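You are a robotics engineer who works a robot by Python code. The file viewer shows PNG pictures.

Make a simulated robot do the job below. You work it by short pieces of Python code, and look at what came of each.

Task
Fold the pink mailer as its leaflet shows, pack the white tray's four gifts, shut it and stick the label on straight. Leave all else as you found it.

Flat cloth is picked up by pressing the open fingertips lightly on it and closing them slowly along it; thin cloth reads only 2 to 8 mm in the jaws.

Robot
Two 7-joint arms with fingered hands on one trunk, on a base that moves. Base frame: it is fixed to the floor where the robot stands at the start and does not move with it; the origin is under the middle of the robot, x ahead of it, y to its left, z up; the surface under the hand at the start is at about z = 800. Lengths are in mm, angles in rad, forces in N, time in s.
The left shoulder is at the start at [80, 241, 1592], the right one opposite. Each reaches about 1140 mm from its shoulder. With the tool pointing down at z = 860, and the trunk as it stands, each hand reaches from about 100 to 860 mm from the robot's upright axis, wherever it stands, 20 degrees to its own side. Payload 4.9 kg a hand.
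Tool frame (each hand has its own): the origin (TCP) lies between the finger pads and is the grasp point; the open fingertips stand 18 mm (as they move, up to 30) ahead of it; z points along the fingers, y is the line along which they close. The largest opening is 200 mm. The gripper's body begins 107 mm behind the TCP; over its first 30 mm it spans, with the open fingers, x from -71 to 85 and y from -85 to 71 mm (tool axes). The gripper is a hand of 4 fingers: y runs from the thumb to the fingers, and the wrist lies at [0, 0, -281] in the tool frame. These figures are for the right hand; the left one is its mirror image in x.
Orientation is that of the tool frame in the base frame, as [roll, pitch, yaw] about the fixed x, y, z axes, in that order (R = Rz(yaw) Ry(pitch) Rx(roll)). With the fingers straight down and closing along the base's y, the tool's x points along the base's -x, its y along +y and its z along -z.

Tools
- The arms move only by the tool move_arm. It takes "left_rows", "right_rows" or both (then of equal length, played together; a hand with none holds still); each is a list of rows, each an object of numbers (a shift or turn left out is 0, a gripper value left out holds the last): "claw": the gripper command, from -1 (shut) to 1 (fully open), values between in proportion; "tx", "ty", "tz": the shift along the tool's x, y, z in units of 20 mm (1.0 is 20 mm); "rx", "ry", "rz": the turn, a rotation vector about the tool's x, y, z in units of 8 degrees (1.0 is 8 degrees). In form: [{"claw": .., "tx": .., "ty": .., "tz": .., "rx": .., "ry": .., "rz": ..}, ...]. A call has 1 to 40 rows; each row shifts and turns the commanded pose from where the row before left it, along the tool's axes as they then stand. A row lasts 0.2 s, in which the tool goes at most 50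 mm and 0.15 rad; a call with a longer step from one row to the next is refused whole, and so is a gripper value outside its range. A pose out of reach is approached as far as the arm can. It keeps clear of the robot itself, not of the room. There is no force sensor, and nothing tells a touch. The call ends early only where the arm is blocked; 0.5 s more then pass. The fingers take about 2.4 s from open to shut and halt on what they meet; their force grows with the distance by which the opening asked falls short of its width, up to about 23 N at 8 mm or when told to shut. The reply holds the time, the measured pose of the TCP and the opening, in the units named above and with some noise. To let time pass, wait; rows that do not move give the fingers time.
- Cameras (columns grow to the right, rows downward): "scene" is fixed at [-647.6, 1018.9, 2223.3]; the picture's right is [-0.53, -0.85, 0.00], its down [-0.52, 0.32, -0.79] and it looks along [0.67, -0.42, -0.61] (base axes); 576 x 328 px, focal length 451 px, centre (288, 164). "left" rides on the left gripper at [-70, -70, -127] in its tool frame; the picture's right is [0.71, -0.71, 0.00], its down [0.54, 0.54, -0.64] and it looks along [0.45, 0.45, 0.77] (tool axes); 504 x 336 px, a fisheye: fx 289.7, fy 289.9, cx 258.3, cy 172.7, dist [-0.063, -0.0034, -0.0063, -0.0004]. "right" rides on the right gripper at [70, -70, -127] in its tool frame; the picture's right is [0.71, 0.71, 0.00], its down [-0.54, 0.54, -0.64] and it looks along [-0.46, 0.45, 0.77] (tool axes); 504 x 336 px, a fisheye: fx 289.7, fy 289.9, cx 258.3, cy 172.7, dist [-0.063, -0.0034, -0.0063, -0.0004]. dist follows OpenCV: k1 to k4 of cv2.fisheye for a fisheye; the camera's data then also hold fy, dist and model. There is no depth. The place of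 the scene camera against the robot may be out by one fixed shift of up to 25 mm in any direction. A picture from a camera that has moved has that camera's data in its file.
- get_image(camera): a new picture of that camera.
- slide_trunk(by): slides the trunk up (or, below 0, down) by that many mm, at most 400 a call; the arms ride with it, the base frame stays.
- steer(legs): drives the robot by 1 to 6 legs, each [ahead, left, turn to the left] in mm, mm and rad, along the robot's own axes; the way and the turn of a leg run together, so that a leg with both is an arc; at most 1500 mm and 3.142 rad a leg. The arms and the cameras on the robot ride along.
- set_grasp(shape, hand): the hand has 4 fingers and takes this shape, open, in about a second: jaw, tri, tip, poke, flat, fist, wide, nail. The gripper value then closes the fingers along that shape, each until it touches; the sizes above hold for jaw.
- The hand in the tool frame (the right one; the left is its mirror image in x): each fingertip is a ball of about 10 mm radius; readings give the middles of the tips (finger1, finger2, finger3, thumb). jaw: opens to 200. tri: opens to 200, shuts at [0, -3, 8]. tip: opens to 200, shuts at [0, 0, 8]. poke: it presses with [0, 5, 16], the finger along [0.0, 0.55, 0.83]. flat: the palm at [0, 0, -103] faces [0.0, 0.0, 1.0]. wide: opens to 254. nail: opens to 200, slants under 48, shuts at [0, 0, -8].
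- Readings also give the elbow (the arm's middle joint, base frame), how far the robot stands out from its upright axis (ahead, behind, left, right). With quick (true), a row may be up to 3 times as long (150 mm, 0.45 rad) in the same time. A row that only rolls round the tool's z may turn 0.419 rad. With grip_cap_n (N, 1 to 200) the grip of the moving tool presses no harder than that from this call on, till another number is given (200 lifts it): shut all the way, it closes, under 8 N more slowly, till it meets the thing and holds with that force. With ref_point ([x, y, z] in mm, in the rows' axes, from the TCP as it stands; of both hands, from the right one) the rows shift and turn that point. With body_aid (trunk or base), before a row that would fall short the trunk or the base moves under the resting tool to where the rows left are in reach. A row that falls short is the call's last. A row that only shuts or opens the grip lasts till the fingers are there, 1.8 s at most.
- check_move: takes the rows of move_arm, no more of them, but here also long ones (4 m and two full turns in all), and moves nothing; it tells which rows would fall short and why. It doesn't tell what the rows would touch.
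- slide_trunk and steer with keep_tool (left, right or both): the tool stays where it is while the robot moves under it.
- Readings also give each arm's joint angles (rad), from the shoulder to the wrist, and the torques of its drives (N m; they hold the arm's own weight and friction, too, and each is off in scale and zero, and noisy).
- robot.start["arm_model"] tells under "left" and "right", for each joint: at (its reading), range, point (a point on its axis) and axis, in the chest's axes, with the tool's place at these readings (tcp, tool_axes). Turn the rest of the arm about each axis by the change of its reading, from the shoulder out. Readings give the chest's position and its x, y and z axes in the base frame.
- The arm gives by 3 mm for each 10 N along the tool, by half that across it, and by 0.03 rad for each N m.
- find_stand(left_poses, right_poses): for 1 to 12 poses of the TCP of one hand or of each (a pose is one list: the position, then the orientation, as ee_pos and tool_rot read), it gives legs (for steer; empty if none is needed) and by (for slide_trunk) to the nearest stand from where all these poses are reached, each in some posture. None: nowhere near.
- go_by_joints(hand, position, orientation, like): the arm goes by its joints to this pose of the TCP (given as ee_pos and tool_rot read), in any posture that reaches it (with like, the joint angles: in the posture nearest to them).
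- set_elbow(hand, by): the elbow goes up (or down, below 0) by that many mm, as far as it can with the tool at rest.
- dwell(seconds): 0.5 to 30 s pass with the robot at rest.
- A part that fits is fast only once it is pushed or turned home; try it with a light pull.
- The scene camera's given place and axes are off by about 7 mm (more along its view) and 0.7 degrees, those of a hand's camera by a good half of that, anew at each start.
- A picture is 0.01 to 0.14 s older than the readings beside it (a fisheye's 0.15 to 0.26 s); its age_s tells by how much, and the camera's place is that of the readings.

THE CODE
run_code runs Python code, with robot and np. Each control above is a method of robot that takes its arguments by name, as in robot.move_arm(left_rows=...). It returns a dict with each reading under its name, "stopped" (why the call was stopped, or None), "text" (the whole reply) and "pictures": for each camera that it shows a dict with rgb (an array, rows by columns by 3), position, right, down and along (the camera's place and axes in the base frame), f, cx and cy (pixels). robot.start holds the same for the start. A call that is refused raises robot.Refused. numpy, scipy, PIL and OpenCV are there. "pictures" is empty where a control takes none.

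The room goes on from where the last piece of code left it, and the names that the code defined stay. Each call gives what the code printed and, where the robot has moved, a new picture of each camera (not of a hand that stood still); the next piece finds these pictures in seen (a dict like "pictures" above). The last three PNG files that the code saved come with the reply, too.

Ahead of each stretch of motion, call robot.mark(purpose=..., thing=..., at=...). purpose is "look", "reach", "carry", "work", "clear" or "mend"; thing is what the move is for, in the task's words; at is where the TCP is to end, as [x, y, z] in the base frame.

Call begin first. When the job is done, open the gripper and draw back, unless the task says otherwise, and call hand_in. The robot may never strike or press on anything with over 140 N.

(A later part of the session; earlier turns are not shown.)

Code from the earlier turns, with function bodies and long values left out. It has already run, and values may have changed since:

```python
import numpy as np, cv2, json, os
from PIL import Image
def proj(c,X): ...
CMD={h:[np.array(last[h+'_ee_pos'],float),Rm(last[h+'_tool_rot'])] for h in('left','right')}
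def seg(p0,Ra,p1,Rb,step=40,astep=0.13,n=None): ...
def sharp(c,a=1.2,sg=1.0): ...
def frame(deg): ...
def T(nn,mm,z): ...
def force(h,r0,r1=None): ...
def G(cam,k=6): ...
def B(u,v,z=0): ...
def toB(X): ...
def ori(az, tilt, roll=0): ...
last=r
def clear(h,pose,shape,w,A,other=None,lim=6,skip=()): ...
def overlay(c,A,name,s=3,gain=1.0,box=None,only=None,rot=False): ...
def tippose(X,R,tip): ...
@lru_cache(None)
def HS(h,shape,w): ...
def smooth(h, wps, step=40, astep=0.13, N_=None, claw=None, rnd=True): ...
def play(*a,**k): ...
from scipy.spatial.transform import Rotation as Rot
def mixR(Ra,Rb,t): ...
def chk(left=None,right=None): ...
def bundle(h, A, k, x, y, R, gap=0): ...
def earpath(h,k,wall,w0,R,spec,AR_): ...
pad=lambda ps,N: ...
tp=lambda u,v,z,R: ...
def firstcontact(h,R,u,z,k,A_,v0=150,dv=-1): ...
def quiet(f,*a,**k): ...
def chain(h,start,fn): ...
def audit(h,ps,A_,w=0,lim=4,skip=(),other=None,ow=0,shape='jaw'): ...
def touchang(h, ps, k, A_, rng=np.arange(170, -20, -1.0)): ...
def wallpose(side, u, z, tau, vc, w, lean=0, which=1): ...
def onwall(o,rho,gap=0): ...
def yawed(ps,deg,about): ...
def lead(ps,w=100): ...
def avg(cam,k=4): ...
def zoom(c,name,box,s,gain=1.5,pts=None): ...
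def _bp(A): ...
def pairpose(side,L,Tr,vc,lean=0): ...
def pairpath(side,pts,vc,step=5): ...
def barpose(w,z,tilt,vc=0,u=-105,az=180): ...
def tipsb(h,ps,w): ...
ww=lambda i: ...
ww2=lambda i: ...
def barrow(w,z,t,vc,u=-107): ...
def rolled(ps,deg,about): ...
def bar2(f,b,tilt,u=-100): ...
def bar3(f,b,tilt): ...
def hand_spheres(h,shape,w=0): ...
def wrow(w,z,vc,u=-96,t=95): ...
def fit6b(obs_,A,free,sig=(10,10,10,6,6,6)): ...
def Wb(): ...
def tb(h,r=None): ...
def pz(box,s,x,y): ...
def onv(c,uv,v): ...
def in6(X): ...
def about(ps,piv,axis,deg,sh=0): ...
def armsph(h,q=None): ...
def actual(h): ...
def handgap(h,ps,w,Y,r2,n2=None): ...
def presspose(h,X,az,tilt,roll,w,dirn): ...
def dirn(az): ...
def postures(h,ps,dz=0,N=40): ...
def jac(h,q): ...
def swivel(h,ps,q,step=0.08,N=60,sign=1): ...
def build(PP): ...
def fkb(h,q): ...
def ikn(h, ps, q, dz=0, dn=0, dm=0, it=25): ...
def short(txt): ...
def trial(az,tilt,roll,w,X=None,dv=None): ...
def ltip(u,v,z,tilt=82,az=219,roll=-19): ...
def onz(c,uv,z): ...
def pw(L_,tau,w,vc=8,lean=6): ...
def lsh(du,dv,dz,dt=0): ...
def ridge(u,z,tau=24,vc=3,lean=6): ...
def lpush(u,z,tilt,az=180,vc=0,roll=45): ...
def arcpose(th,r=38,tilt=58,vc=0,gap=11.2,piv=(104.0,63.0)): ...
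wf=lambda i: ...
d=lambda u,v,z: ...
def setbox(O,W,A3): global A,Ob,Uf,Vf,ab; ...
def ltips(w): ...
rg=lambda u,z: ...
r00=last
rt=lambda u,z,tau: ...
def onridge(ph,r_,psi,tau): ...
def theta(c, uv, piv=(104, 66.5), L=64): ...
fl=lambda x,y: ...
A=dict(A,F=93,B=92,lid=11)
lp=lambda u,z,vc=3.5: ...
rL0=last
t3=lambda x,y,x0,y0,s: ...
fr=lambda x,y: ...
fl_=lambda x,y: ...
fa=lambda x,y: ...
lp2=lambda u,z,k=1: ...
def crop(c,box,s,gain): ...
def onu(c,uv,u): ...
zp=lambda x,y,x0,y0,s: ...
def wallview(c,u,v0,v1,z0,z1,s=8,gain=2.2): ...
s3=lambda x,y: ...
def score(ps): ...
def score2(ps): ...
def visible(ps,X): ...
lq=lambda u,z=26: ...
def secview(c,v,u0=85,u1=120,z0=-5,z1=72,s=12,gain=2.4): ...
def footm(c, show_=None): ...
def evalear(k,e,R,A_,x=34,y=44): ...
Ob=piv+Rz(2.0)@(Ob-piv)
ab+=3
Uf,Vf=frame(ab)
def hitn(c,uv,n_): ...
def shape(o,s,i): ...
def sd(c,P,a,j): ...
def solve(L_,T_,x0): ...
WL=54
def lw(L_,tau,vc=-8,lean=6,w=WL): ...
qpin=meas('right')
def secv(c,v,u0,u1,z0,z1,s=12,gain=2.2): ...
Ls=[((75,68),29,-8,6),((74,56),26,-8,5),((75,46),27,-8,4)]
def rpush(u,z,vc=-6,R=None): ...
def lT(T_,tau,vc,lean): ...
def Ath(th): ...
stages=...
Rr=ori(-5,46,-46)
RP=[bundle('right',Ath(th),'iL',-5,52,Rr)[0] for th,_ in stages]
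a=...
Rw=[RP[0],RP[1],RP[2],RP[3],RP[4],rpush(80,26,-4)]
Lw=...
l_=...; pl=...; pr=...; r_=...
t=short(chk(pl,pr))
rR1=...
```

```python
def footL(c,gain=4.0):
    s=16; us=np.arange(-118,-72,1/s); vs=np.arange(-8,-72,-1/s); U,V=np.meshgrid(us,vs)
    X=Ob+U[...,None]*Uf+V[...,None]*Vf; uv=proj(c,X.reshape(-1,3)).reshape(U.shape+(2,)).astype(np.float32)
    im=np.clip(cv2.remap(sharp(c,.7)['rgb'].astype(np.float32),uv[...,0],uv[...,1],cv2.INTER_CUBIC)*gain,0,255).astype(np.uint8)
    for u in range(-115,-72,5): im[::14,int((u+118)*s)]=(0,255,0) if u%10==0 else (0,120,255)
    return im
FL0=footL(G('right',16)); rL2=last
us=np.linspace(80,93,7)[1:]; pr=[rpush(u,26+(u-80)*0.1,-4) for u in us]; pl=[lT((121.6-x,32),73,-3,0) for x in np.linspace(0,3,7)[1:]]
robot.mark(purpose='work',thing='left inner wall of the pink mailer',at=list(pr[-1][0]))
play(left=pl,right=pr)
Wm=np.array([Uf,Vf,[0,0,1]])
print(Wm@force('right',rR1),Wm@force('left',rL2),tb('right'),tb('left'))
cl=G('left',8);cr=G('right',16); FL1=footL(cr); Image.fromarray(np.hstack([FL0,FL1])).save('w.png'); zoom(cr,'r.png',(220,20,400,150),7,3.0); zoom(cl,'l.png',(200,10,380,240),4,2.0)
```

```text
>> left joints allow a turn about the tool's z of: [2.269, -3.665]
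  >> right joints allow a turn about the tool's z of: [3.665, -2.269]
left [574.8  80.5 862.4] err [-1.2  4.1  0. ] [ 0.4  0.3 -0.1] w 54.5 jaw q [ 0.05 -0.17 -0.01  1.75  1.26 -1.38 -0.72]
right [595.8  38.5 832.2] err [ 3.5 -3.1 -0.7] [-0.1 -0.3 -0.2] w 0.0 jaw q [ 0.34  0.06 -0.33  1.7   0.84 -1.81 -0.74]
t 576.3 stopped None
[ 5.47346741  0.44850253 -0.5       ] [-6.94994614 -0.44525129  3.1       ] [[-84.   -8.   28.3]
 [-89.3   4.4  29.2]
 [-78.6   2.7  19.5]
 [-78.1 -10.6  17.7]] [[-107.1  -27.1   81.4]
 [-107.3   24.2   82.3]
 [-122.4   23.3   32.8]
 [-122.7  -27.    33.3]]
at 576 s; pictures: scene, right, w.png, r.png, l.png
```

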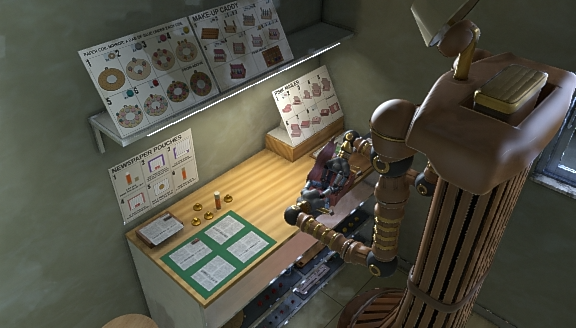

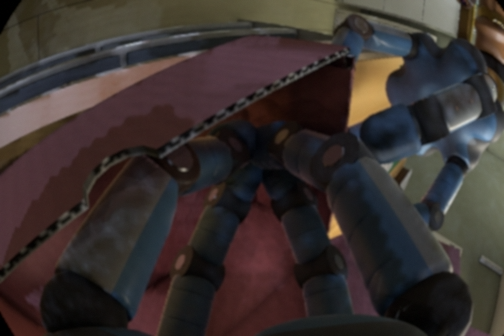

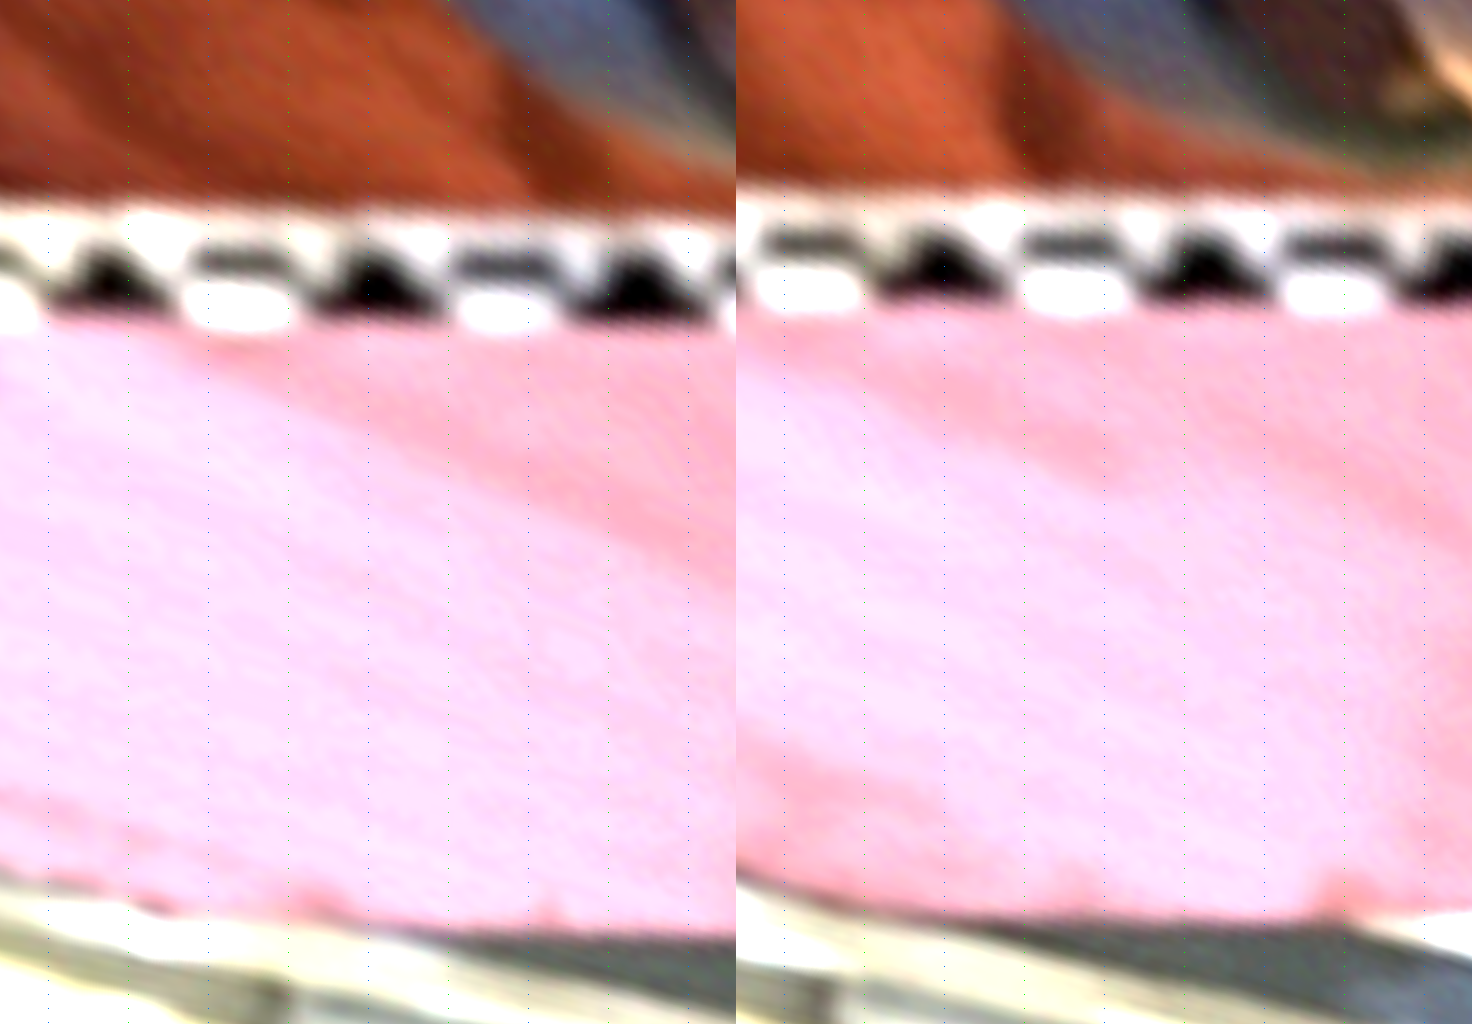

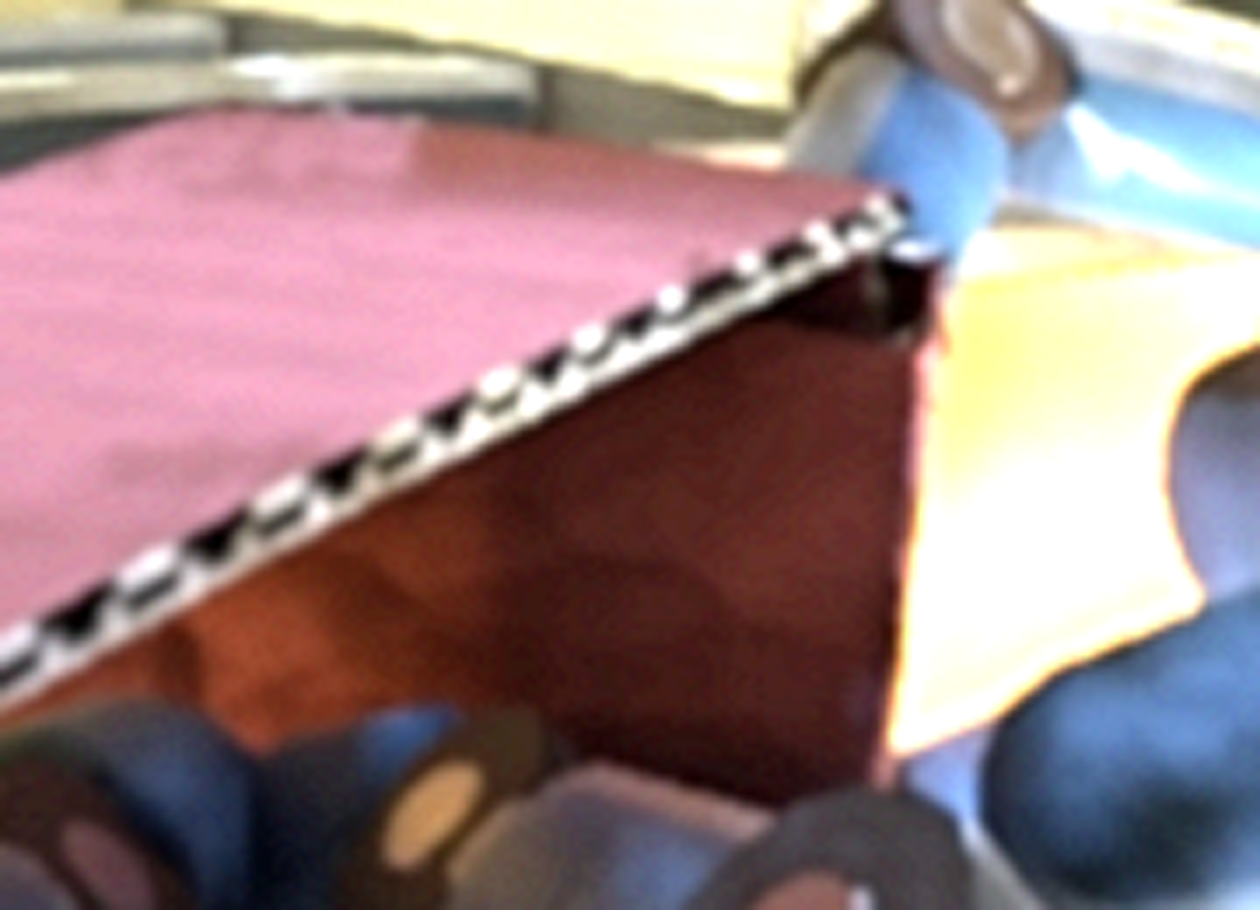

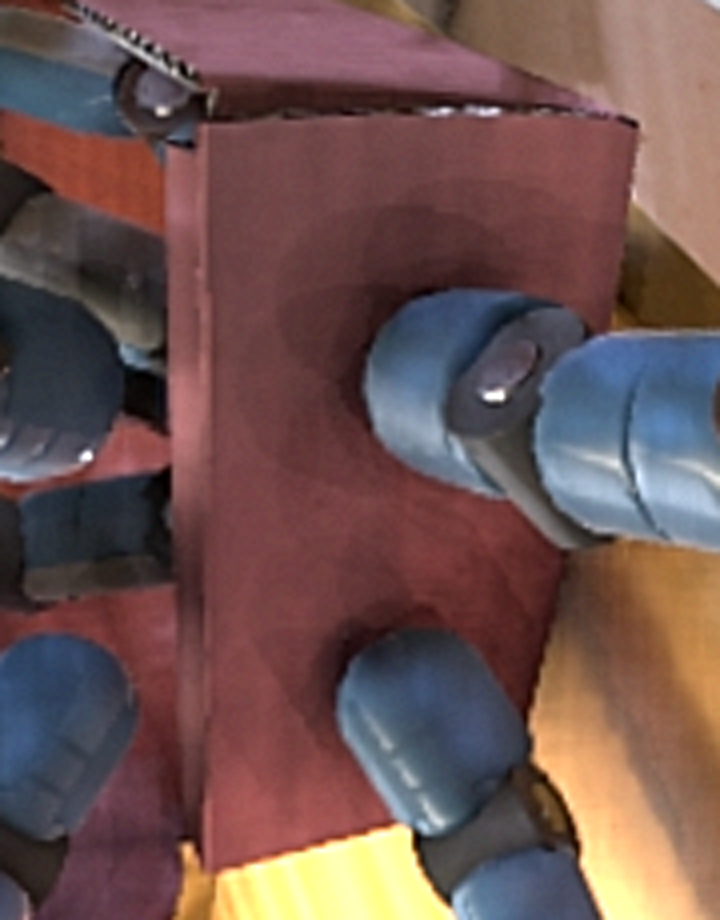

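```python
pr=[rpush(u,27.5,-4) for u in np.linspace(93,98,5)[1:]]; pl=[lT((121.6-x,32),73,-3,0) for x in np.linspace(3,5,5)[1:]]
play(left=pl,right=pr)
print(Wm@force('right',rR1),Wm@force('left',rL2),tb('right'),tb('left'))
cl0=cl; cl=G('left',8);cr=G('right',16); FL2=footL(cr); Image.fromarray(np.hstack([FL1[:330],FL2[:330]])).save('w.png'); zoom(cr,'r.png',(220,20,400,150),7,3.0); Image.fromarray(np.hstack([crop(cl0,(225,20,290,130),8,2.0),crop(cl,(225,20,290,130),8,2.0)])).save('l.png')
```

```text
>> left joints allow a turn about the tool's z of: [2.269, -3.665]
  >> right joints allow a turn about the tool's z of: [3.665, -2.269]
left [575.7  81.  862.2] err [-1.2  6.4 -0.2] [ 0.6  0.4 -0.1] w 54.5 jaw q [ 0.05 -0.17 -0.01  1.75  1.25 -1.38 -0.72]
right [594.9  40.5 833.7] err [ 5.  -5.5  0.6] [-0.3 -0.3 -0.3] w 0.0 jaw q [ 0.33  0.06 -0.33  1.71  0.84 -1.8  -0.73]
t 577.6 stopped None
[8.44095486 0.88897755 0.6       ] [-10.24014359   0.19864367  -1.2       ] [[-86.2  -7.8  29.7]
 [-90.8   3.5  30.2]
 [-80.8   2.9  21. ]
 [-80.9 -10.4  18.5]] [[-112.   -19.7   75.8]
 [-112.9   16.7   76.9]
 [-124.1   20.9   37.1]
 [-124.6  -25.5   34.6]]
at 578 s; pictures: scene, w.png, r.png, l.png
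```

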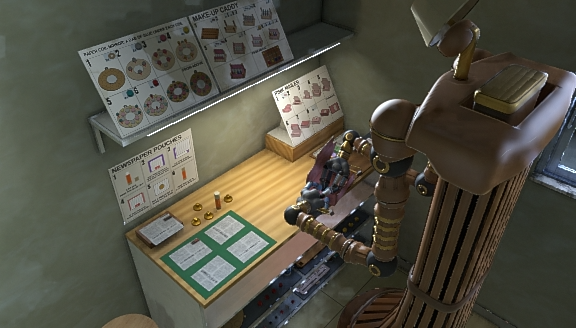

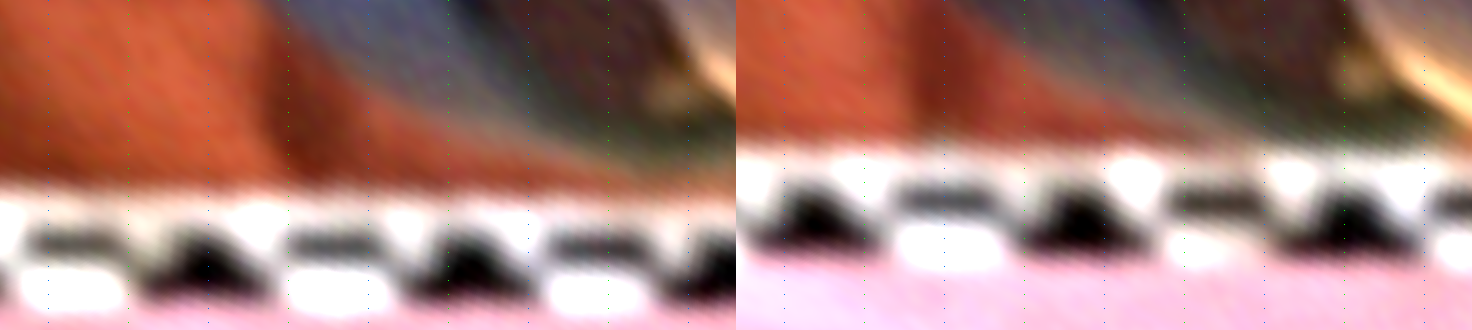

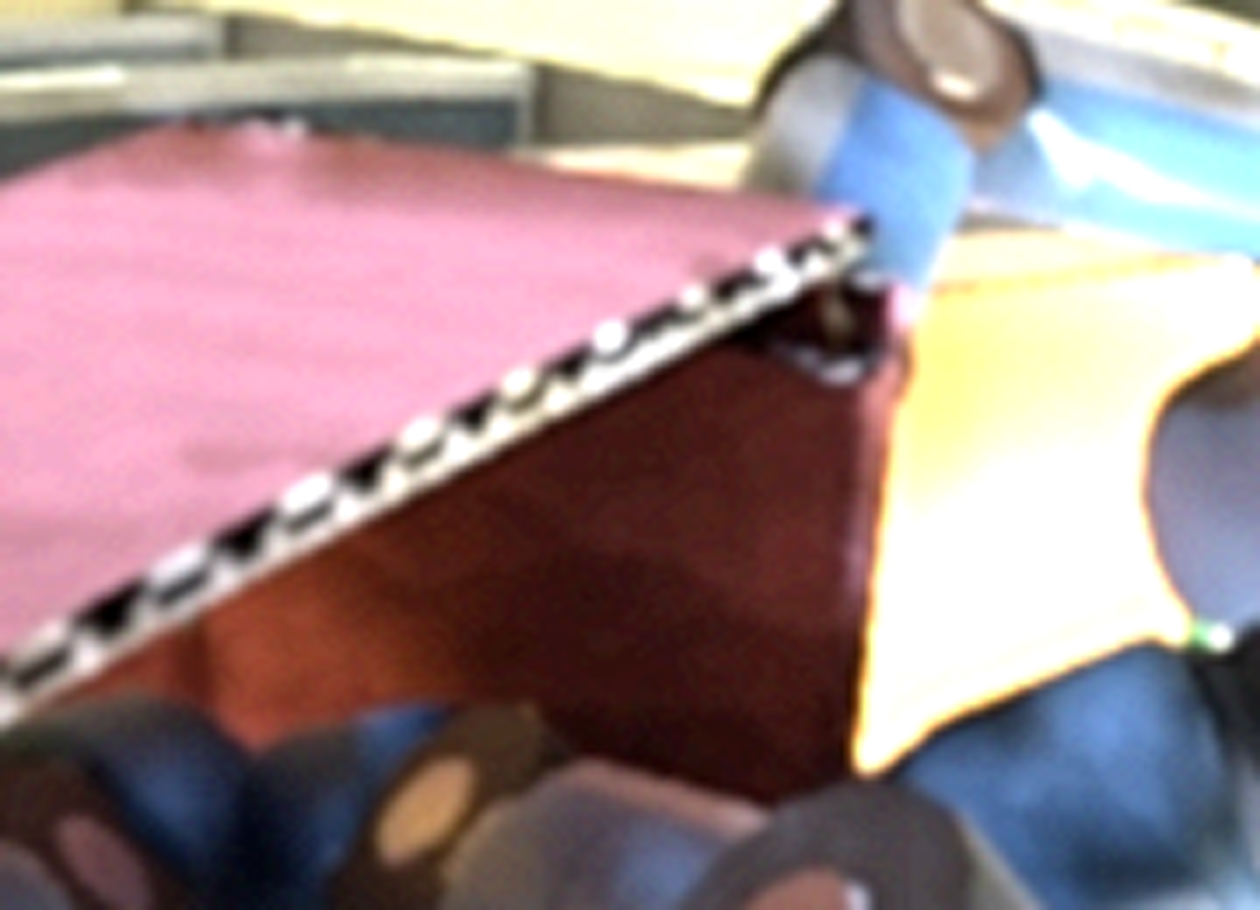

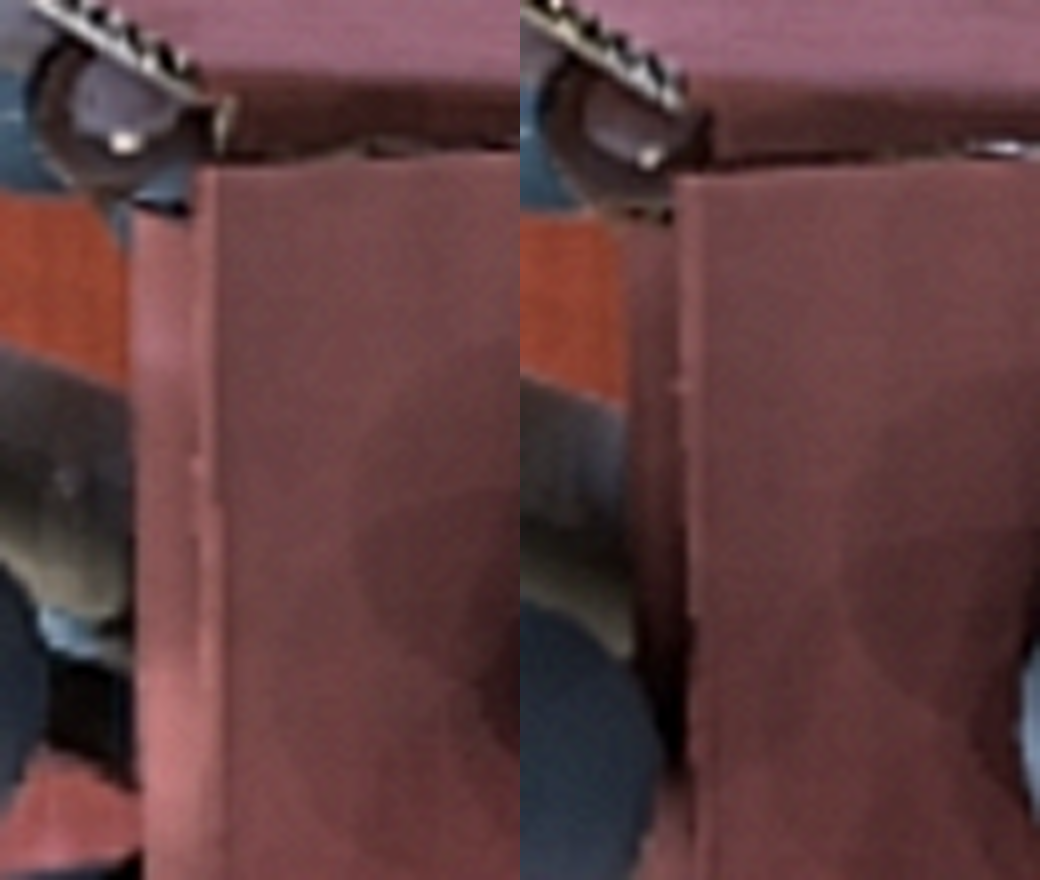

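```python
cr=G('right',24)
a=secv(cr,-64,-125,-85,35,75,s=15,gain=4.5)[:,::-1]
sv=(Ob.copy(),ab); print(toB(cr['position']))
Image.fromarray(np.ascontiguousarray(a)).save('w.png'); print(last['text'][:420])
zoom(cr,'r.png',(300,35,365,100),14,5.0)
```

```text
[  -0.89883443 -111.60746191  119.66663406]
time: 577.6
left_ee_pos: [575.7, 81.0, 862.2]
left_tool_rot: [1.996, 0.74, 0.791]
left_grip_width: 54.5
left_shape: jaw
left_fingertips: [[-26.7, 0.3, 5.2], [-1.5, 26.6, 4.0], [30.7, 0.3, 5.4], [-0.3, -34.3, 5.8]]
left_joint angles: [0.047, -0.171, -0.012, 1.747, 1.251, -1.375, -0.717]
left_joint torques: [-6.27, 12.29, -7.74, 15.79, 4.5, 0.39, 0.06]
left_elbow: [49.7, 197.8, 988.5]
right_ee_pos: [594.9, 40.5, 833.7]
at 578 s; pictures: w.png, r.png
```

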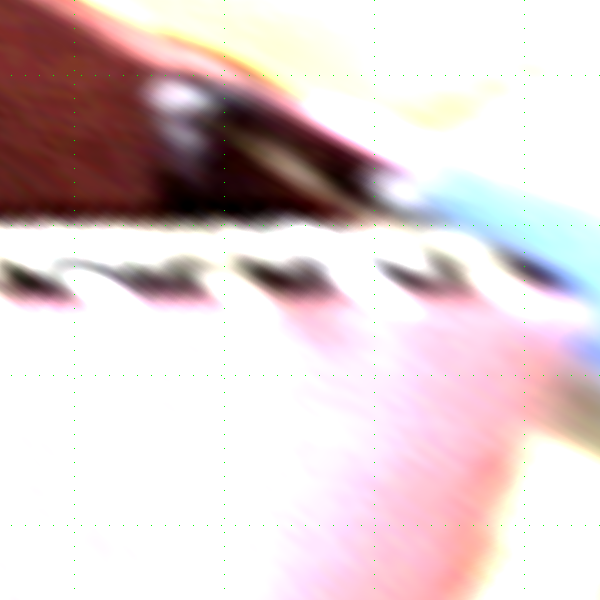

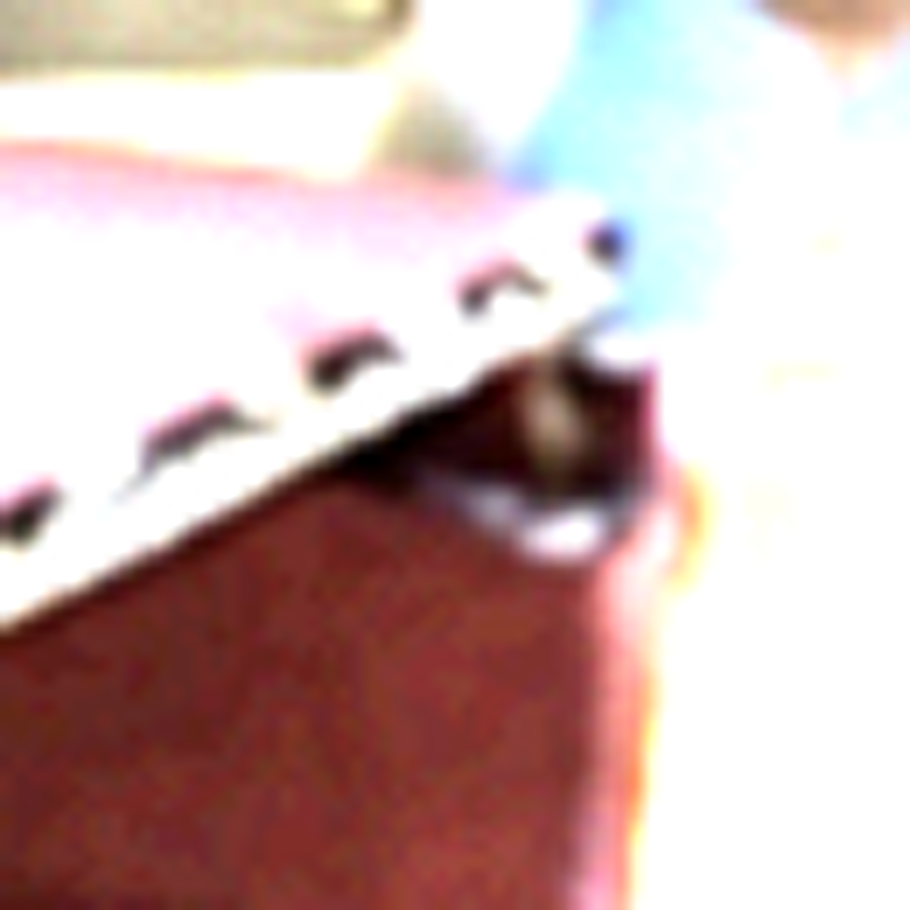

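```python
A.update(sL=75,iL=103); overlay(cl,A,'l.png',3,1.6); overlay(cr,A,'r.png',3,2.0)
```

```text
at 578 s; pictures: l.png, r.png
```

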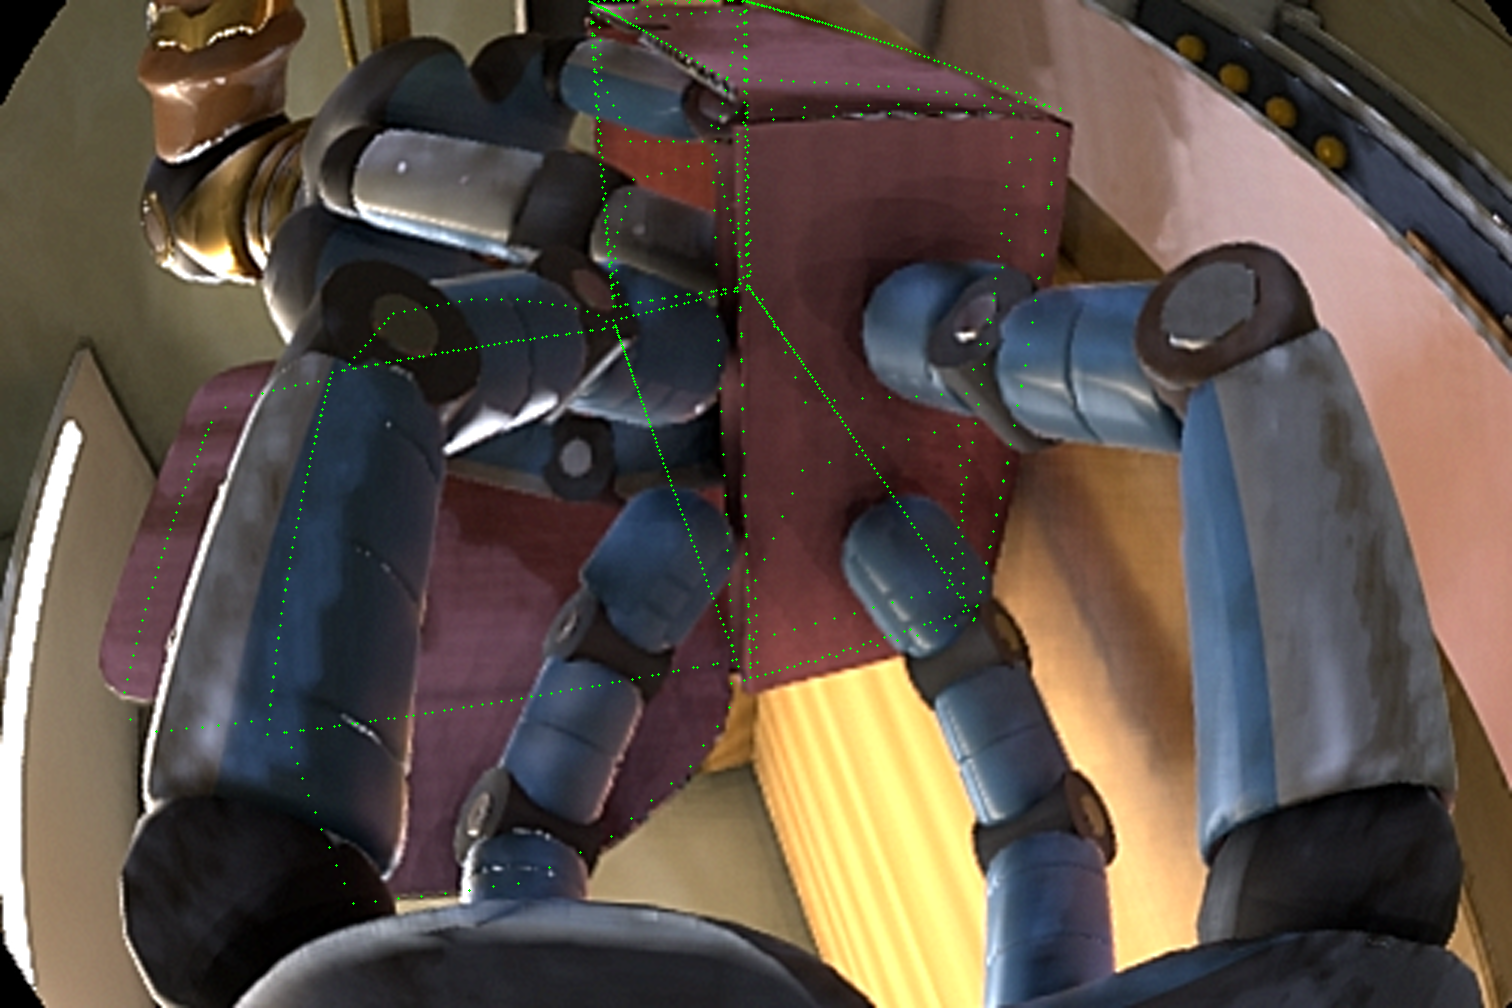

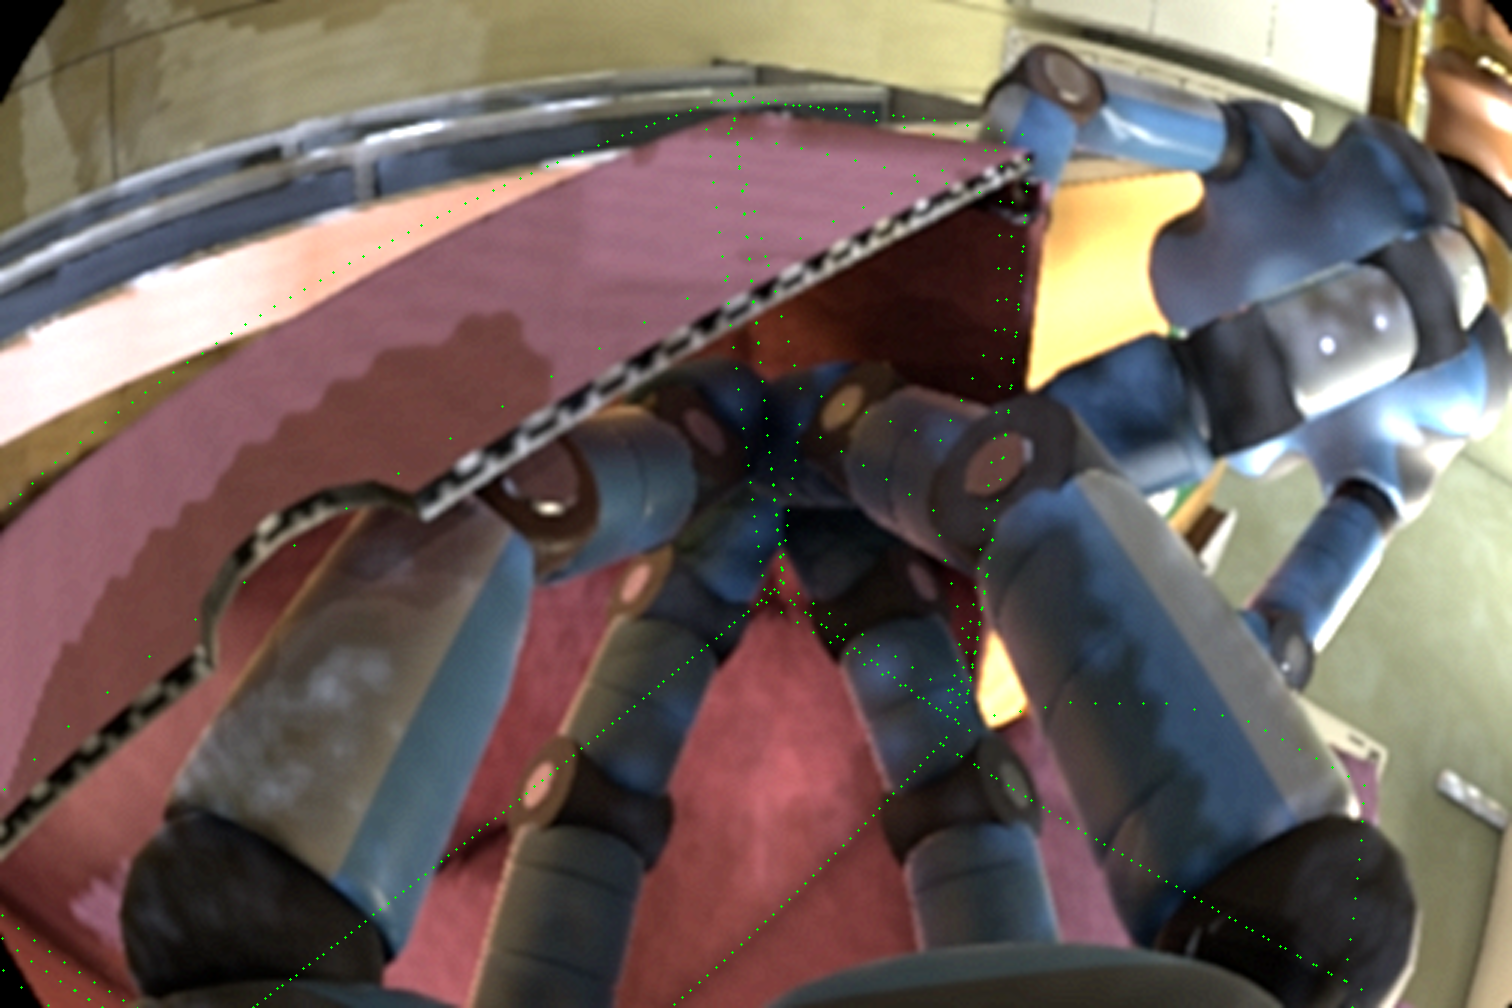

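```python
pr=[rpush(u,z,-4) for u,z in((99.5,27.5),(101,27.5),(102,27.5),(102,27),(102,26),(102,25),(102,24),(102,23))]
pl=[lT((u,z),t,-3,0) for u,z,t in((116,32,73),(115.6,32,73),(115.3,32,72),(115.3,31,69),(115.3,29,66),(115.3,26,65),(115.3,23,65),(115.3,20,65))]
robot.mark(purpose='work',thing='top of the left wall of the pink mailer',at=list(pl[-1][0]))
play(left=pl,right=pr)
print(Wm@force('right',rR1),Wm@force('left',rL2),tb('right'),tb('left'))
cl0=cl; cl=G('left',8);cr=G('right',16); FL3=footL(cr); Image.fromarray(np.hstack([FL2[:330],FL3[:330]])).save('w.png'); zoom(cr,'r.png',(220,20,400,150),7,3.0); zoom(cl,'l.png',(190,0,390,250),4,2.0)
```

```text
>> left joints allow a turn about the tool's z of: [2.269, -3.665]
  >> right joints allow a turn about the tool's z of: [3.665, -2.269]
left [577.2  79.2 855.8] err [-2.1  9.   5.7] [ 0.5 -0.1  0.3] w 53.0 jaw q [ 0.02 -0.17 -0.03  1.81  1.1  -1.37 -0.62]
right [593.1  42.4 832.2] err [ 5.1 -7.1  3.6] [ 0.2 -0.3 -0.5] w 0.0 jaw q [ 0.33  0.06 -0.33  1.7   0.84 -1.79 -0.74]
t 579.8 stopped None
[12.89945103  1.77317882  5.6       ] [-18.57537471   1.18551859  12.4       ] [[-88.4  -8.3  26.9]
 [-92.7   4.2  27.6]
 [-82.9   2.7  20.2]
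 [-83.1 -11.5  16.5]] [[-101.9  -24.3   70.5]
 [-102.2   23.8   73.1]
 [-126.4   19.6   34.8]
 [-124.2  -23.    28.6]]
at 580 s; pictures: scene, left, w.png, r.png, l.png
```

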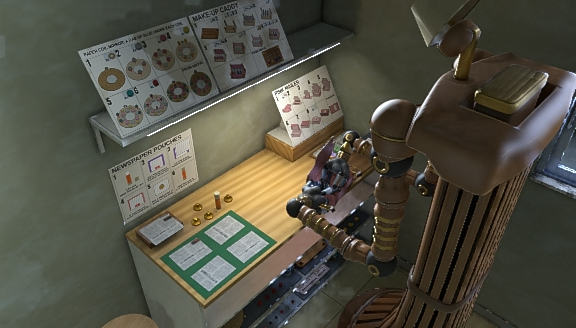

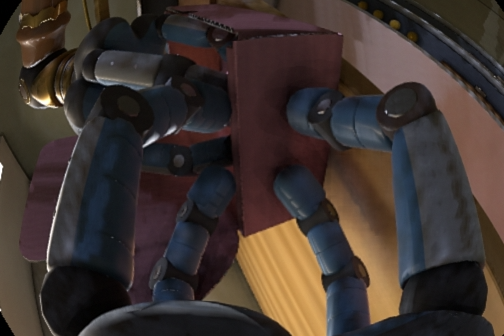

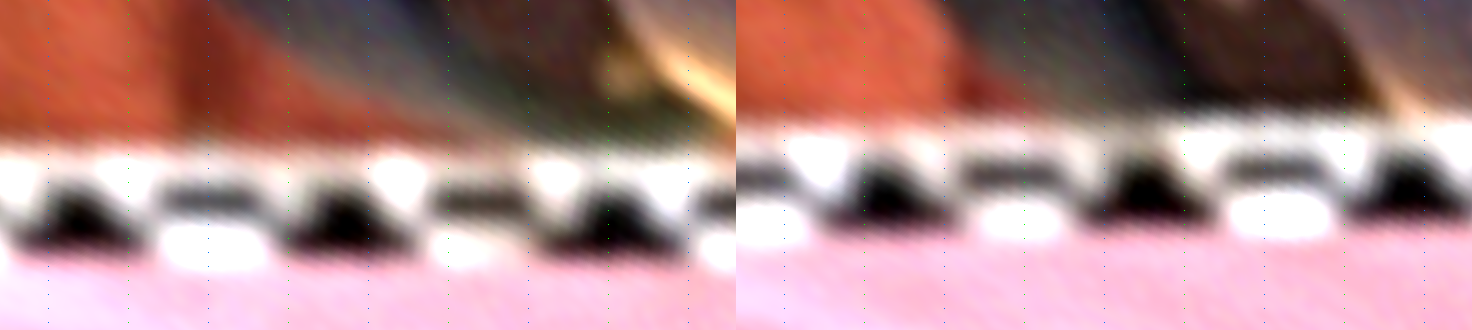

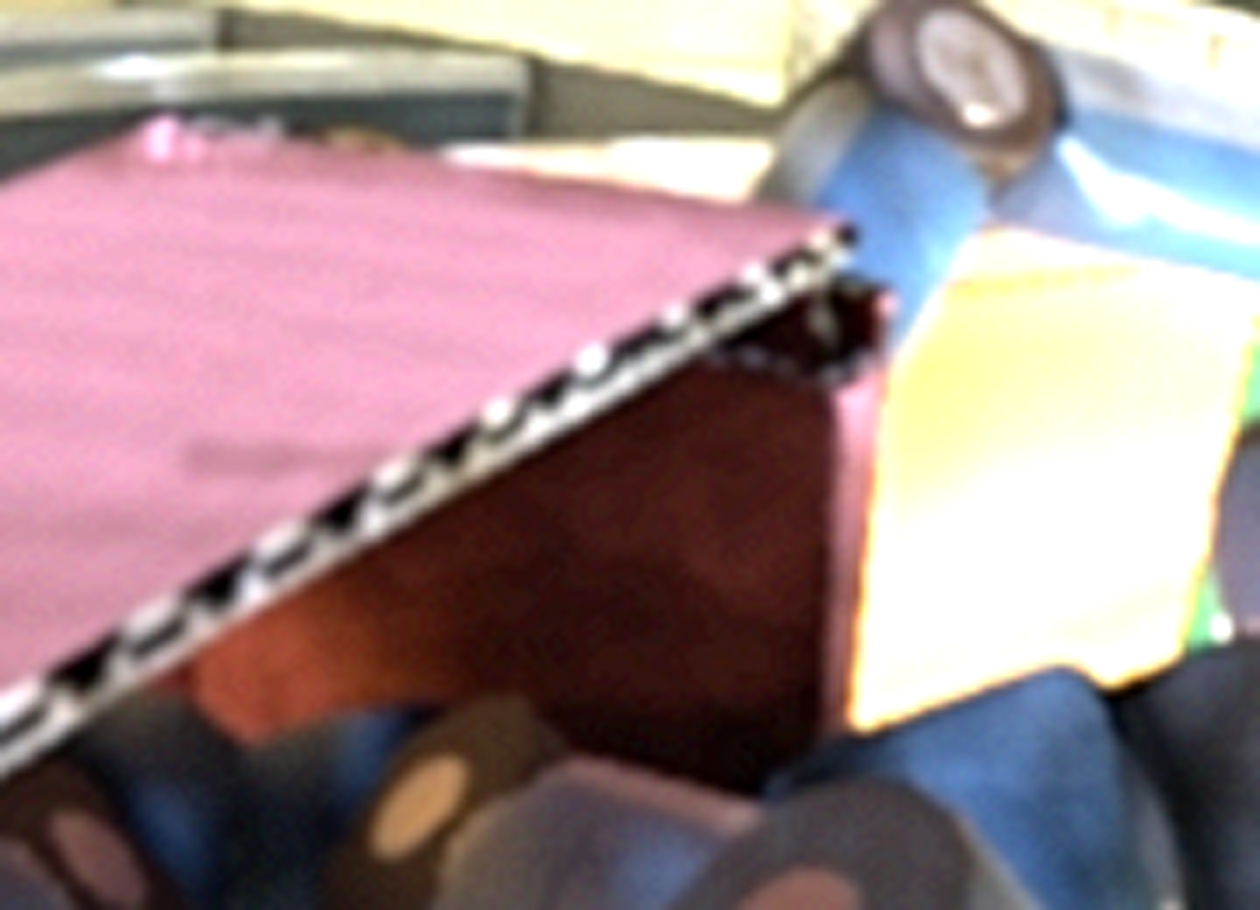

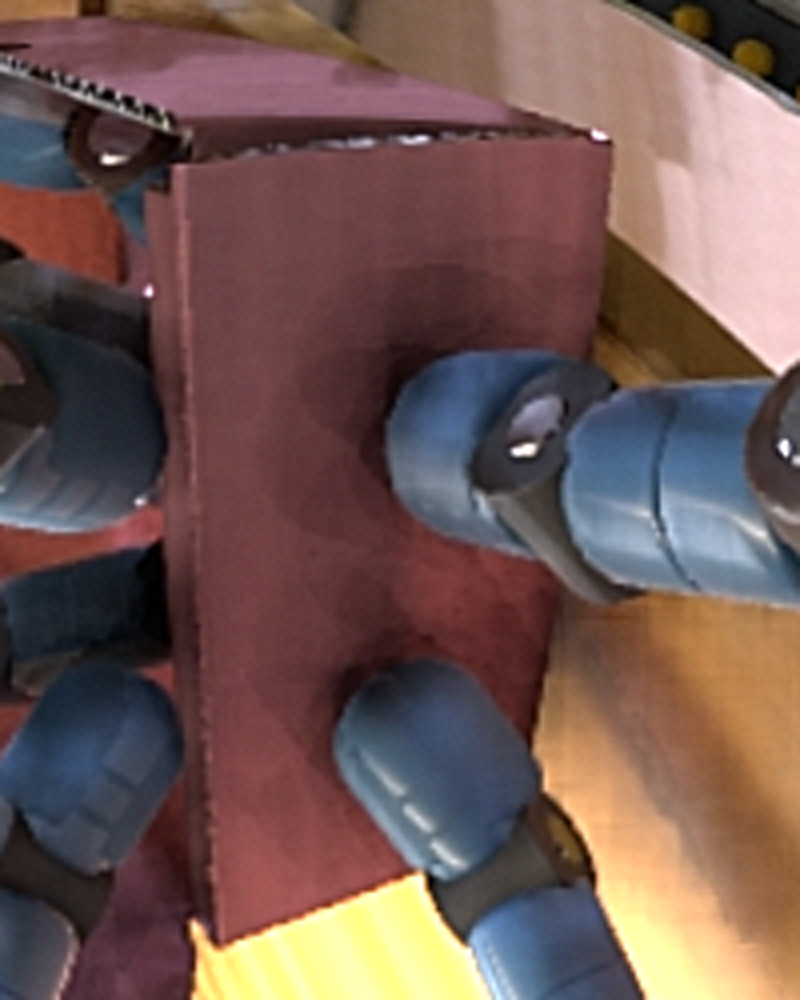

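```python
pr=[rpush(u,z,-4) for u,z in((101.5,23),(101,22.5),(100.5,22),(100,22))]
pl=[lT((u,z),t,-3,0) for u,z,t in((116,18,66.5),(116.5,15,68),(117,12,69),(117,10,69))]
play(left=pl,right=pr)
print(Wm@force('right',rR1),Wm@force('left',rL2),tb('right'),tb('left'))
cr0=cr; cl=G('left',8);cr=G('right',16); Image.fromarray(np.hstack([crop(cr0,(300,40,360,130),9,3.2),crop(cr,(300,40,360,130),9,3.2)])).save('r.png'); zoom(cl,'l.png',(190,0,390,250),4,2.0)
```

```text
>> left joints allow a turn about the tool's z of: [2.269, -3.665]
  >> right joints allow a turn about the tool's z of: [3.665, -2.269]
left [577.4  79.7 849.9] err [-0.2  6.4  9.6] [ 0.1 -0.1  0.1] w 54.3 jaw q [ 0.04 -0.16 -0.02  1.74  1.19 -1.36 -0.7 ]
right [592.5  41.  831.2] err [ 3.6 -6.8  3.6] [ 0.  -0.2 -0.5] w 0.0 jaw q [ 0.33  0.06 -0.33  1.7   0.84 -1.79 -0.74]
t 581.0 stopped None
[10.74122731  2.82772628  5.3       ] [-15.96941098  -2.61302758  21.6       ] [[-87.4  -9.5  25.9]
 [-91.8   3.   26.6]
 [-82.    1.5  19.1]
 [-82.1 -12.7  15.6]] [[-101.6  -23.8   71. ]
 [-101.7   24.    71.4]
 [-125.1   19.9   30. ]
 [-123.6  -22.5   23.3]]
at 581 s; pictures: scene, left, r.png, l.png
```

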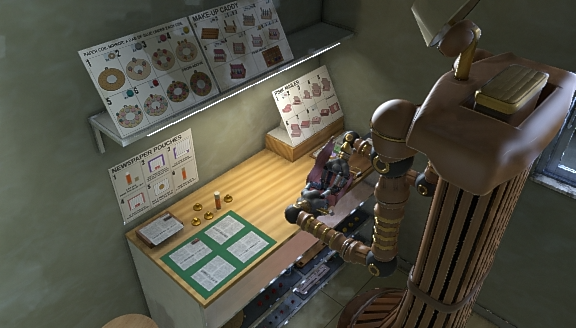

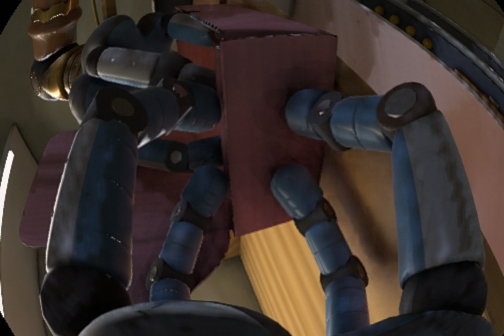

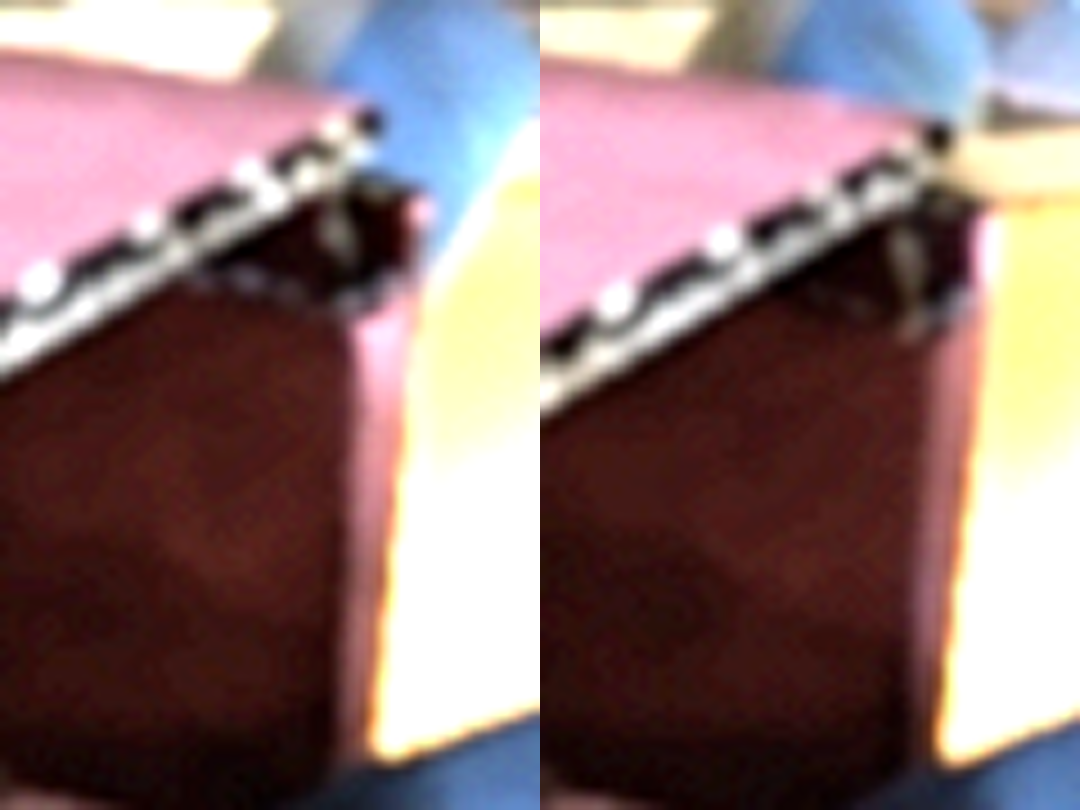

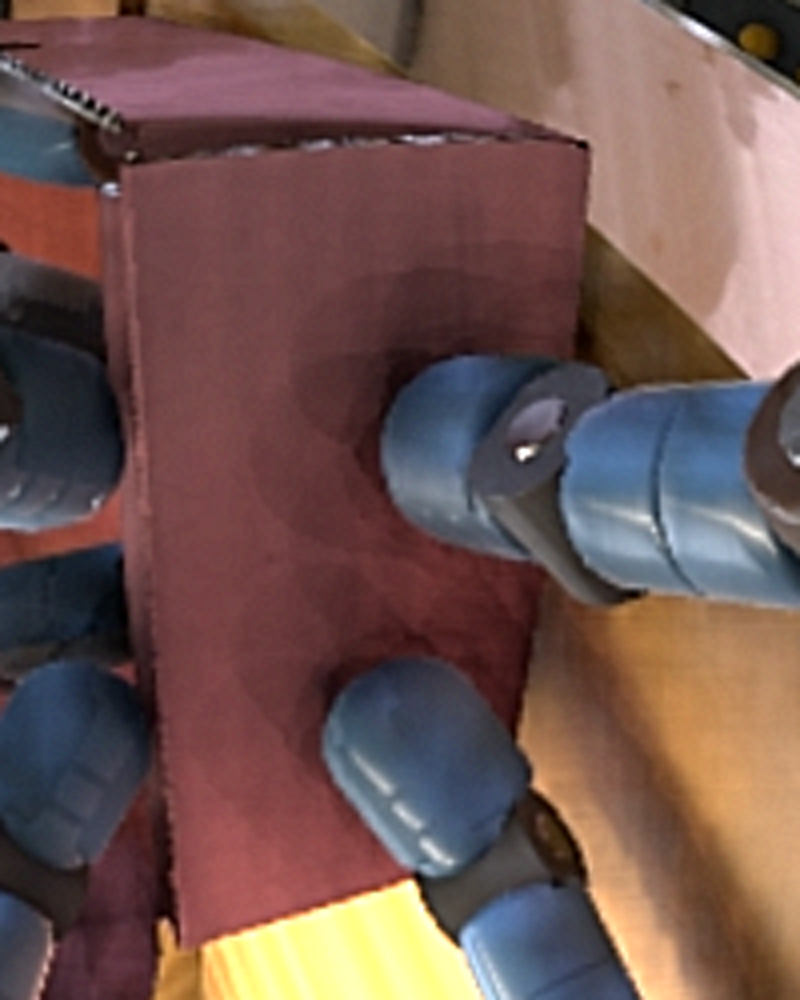

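```python
Ob=Ob-4*Uf+3*Vf
def moved(ps,f): return about(ps,Ob,[0,0,1],(15.5-ab)*f,(T(648,-130,803)-Ob)*f)
p0l,p0r=tuple(CMD['left']),tuple(CMD['right'])
l1=(p0l[0]+[0,0,13],p0l[1]); r1=(p0r[0]+[0,0,3]+1.5*Uf,p0r[1])
fs=[.05,.17,.33,.5,.67,.83,.95,1]
pl=seg(*p0l,*l1,n=3)+[moved(l1,f) for f in fs]; pr=seg(*p0r,*r1,n=3)+[moved(r1,f) for f in fs]
t=short(chk(pl,pr)); print(t)
if 'every' in t:
    robot.mark(purpose='carry',thing='pink mailer, back onto the bench',at=list(pl[-1][0]))
    play(left=pl,right=pr)
    Ob=T(648,-130,803); ab=15.5; Uf,Vf=frame(ab); Wm=np.array([Uf,Vf,[0,0,1]]); A.update(sL=90,iL=90,oL=90)
    print(Wm@force('right',r00),tb('right'),tb('left'))
    cl=G('left',8);cr=G('right',12); overlay(cl,A,'l.png',3,1.6); overlay(cr,A,'r.png',3,2.0)
```

```text
every row is in reach
  >> left joints allow a turn about the tool's z of: [2.094, -3.84]
  >> right joints allow a turn about the tool's z of: [3.491, -2.443]
left [625.7 152.9 855.8] err [1.6 5.3 2.5] [ 0.7 -0.  -0.2] w 53.5 jaw q [ 0.1   0.12  0.05  1.46  1.19 -1.7  -0.83]
right [632.2 112.9 829.4] err [ 2.4 -5.8 -1.2] [-0.4  0.4 -0.2] w 0.0 jaw q [ 0.24  0.09 -0.38  1.67  0.81 -1.55 -0.49]
t 583.5 stopped None
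[13.4868956   5.59943275 -2.4       ] [[-83.3 -11.7  24.1]
 [-87.7   0.7  24.7]
 [-77.9  -0.8  17.2]
 [-78.  -15.   13.8]] [[ -99.5  -28.3   73.9]
 [ -98.8   22.1   73. ]
 [-119.8   15.9   29.9]
 [-118.   -28.8   26.9]]
at 583 s; pictures: scene, right, left, l.png, r.png
```

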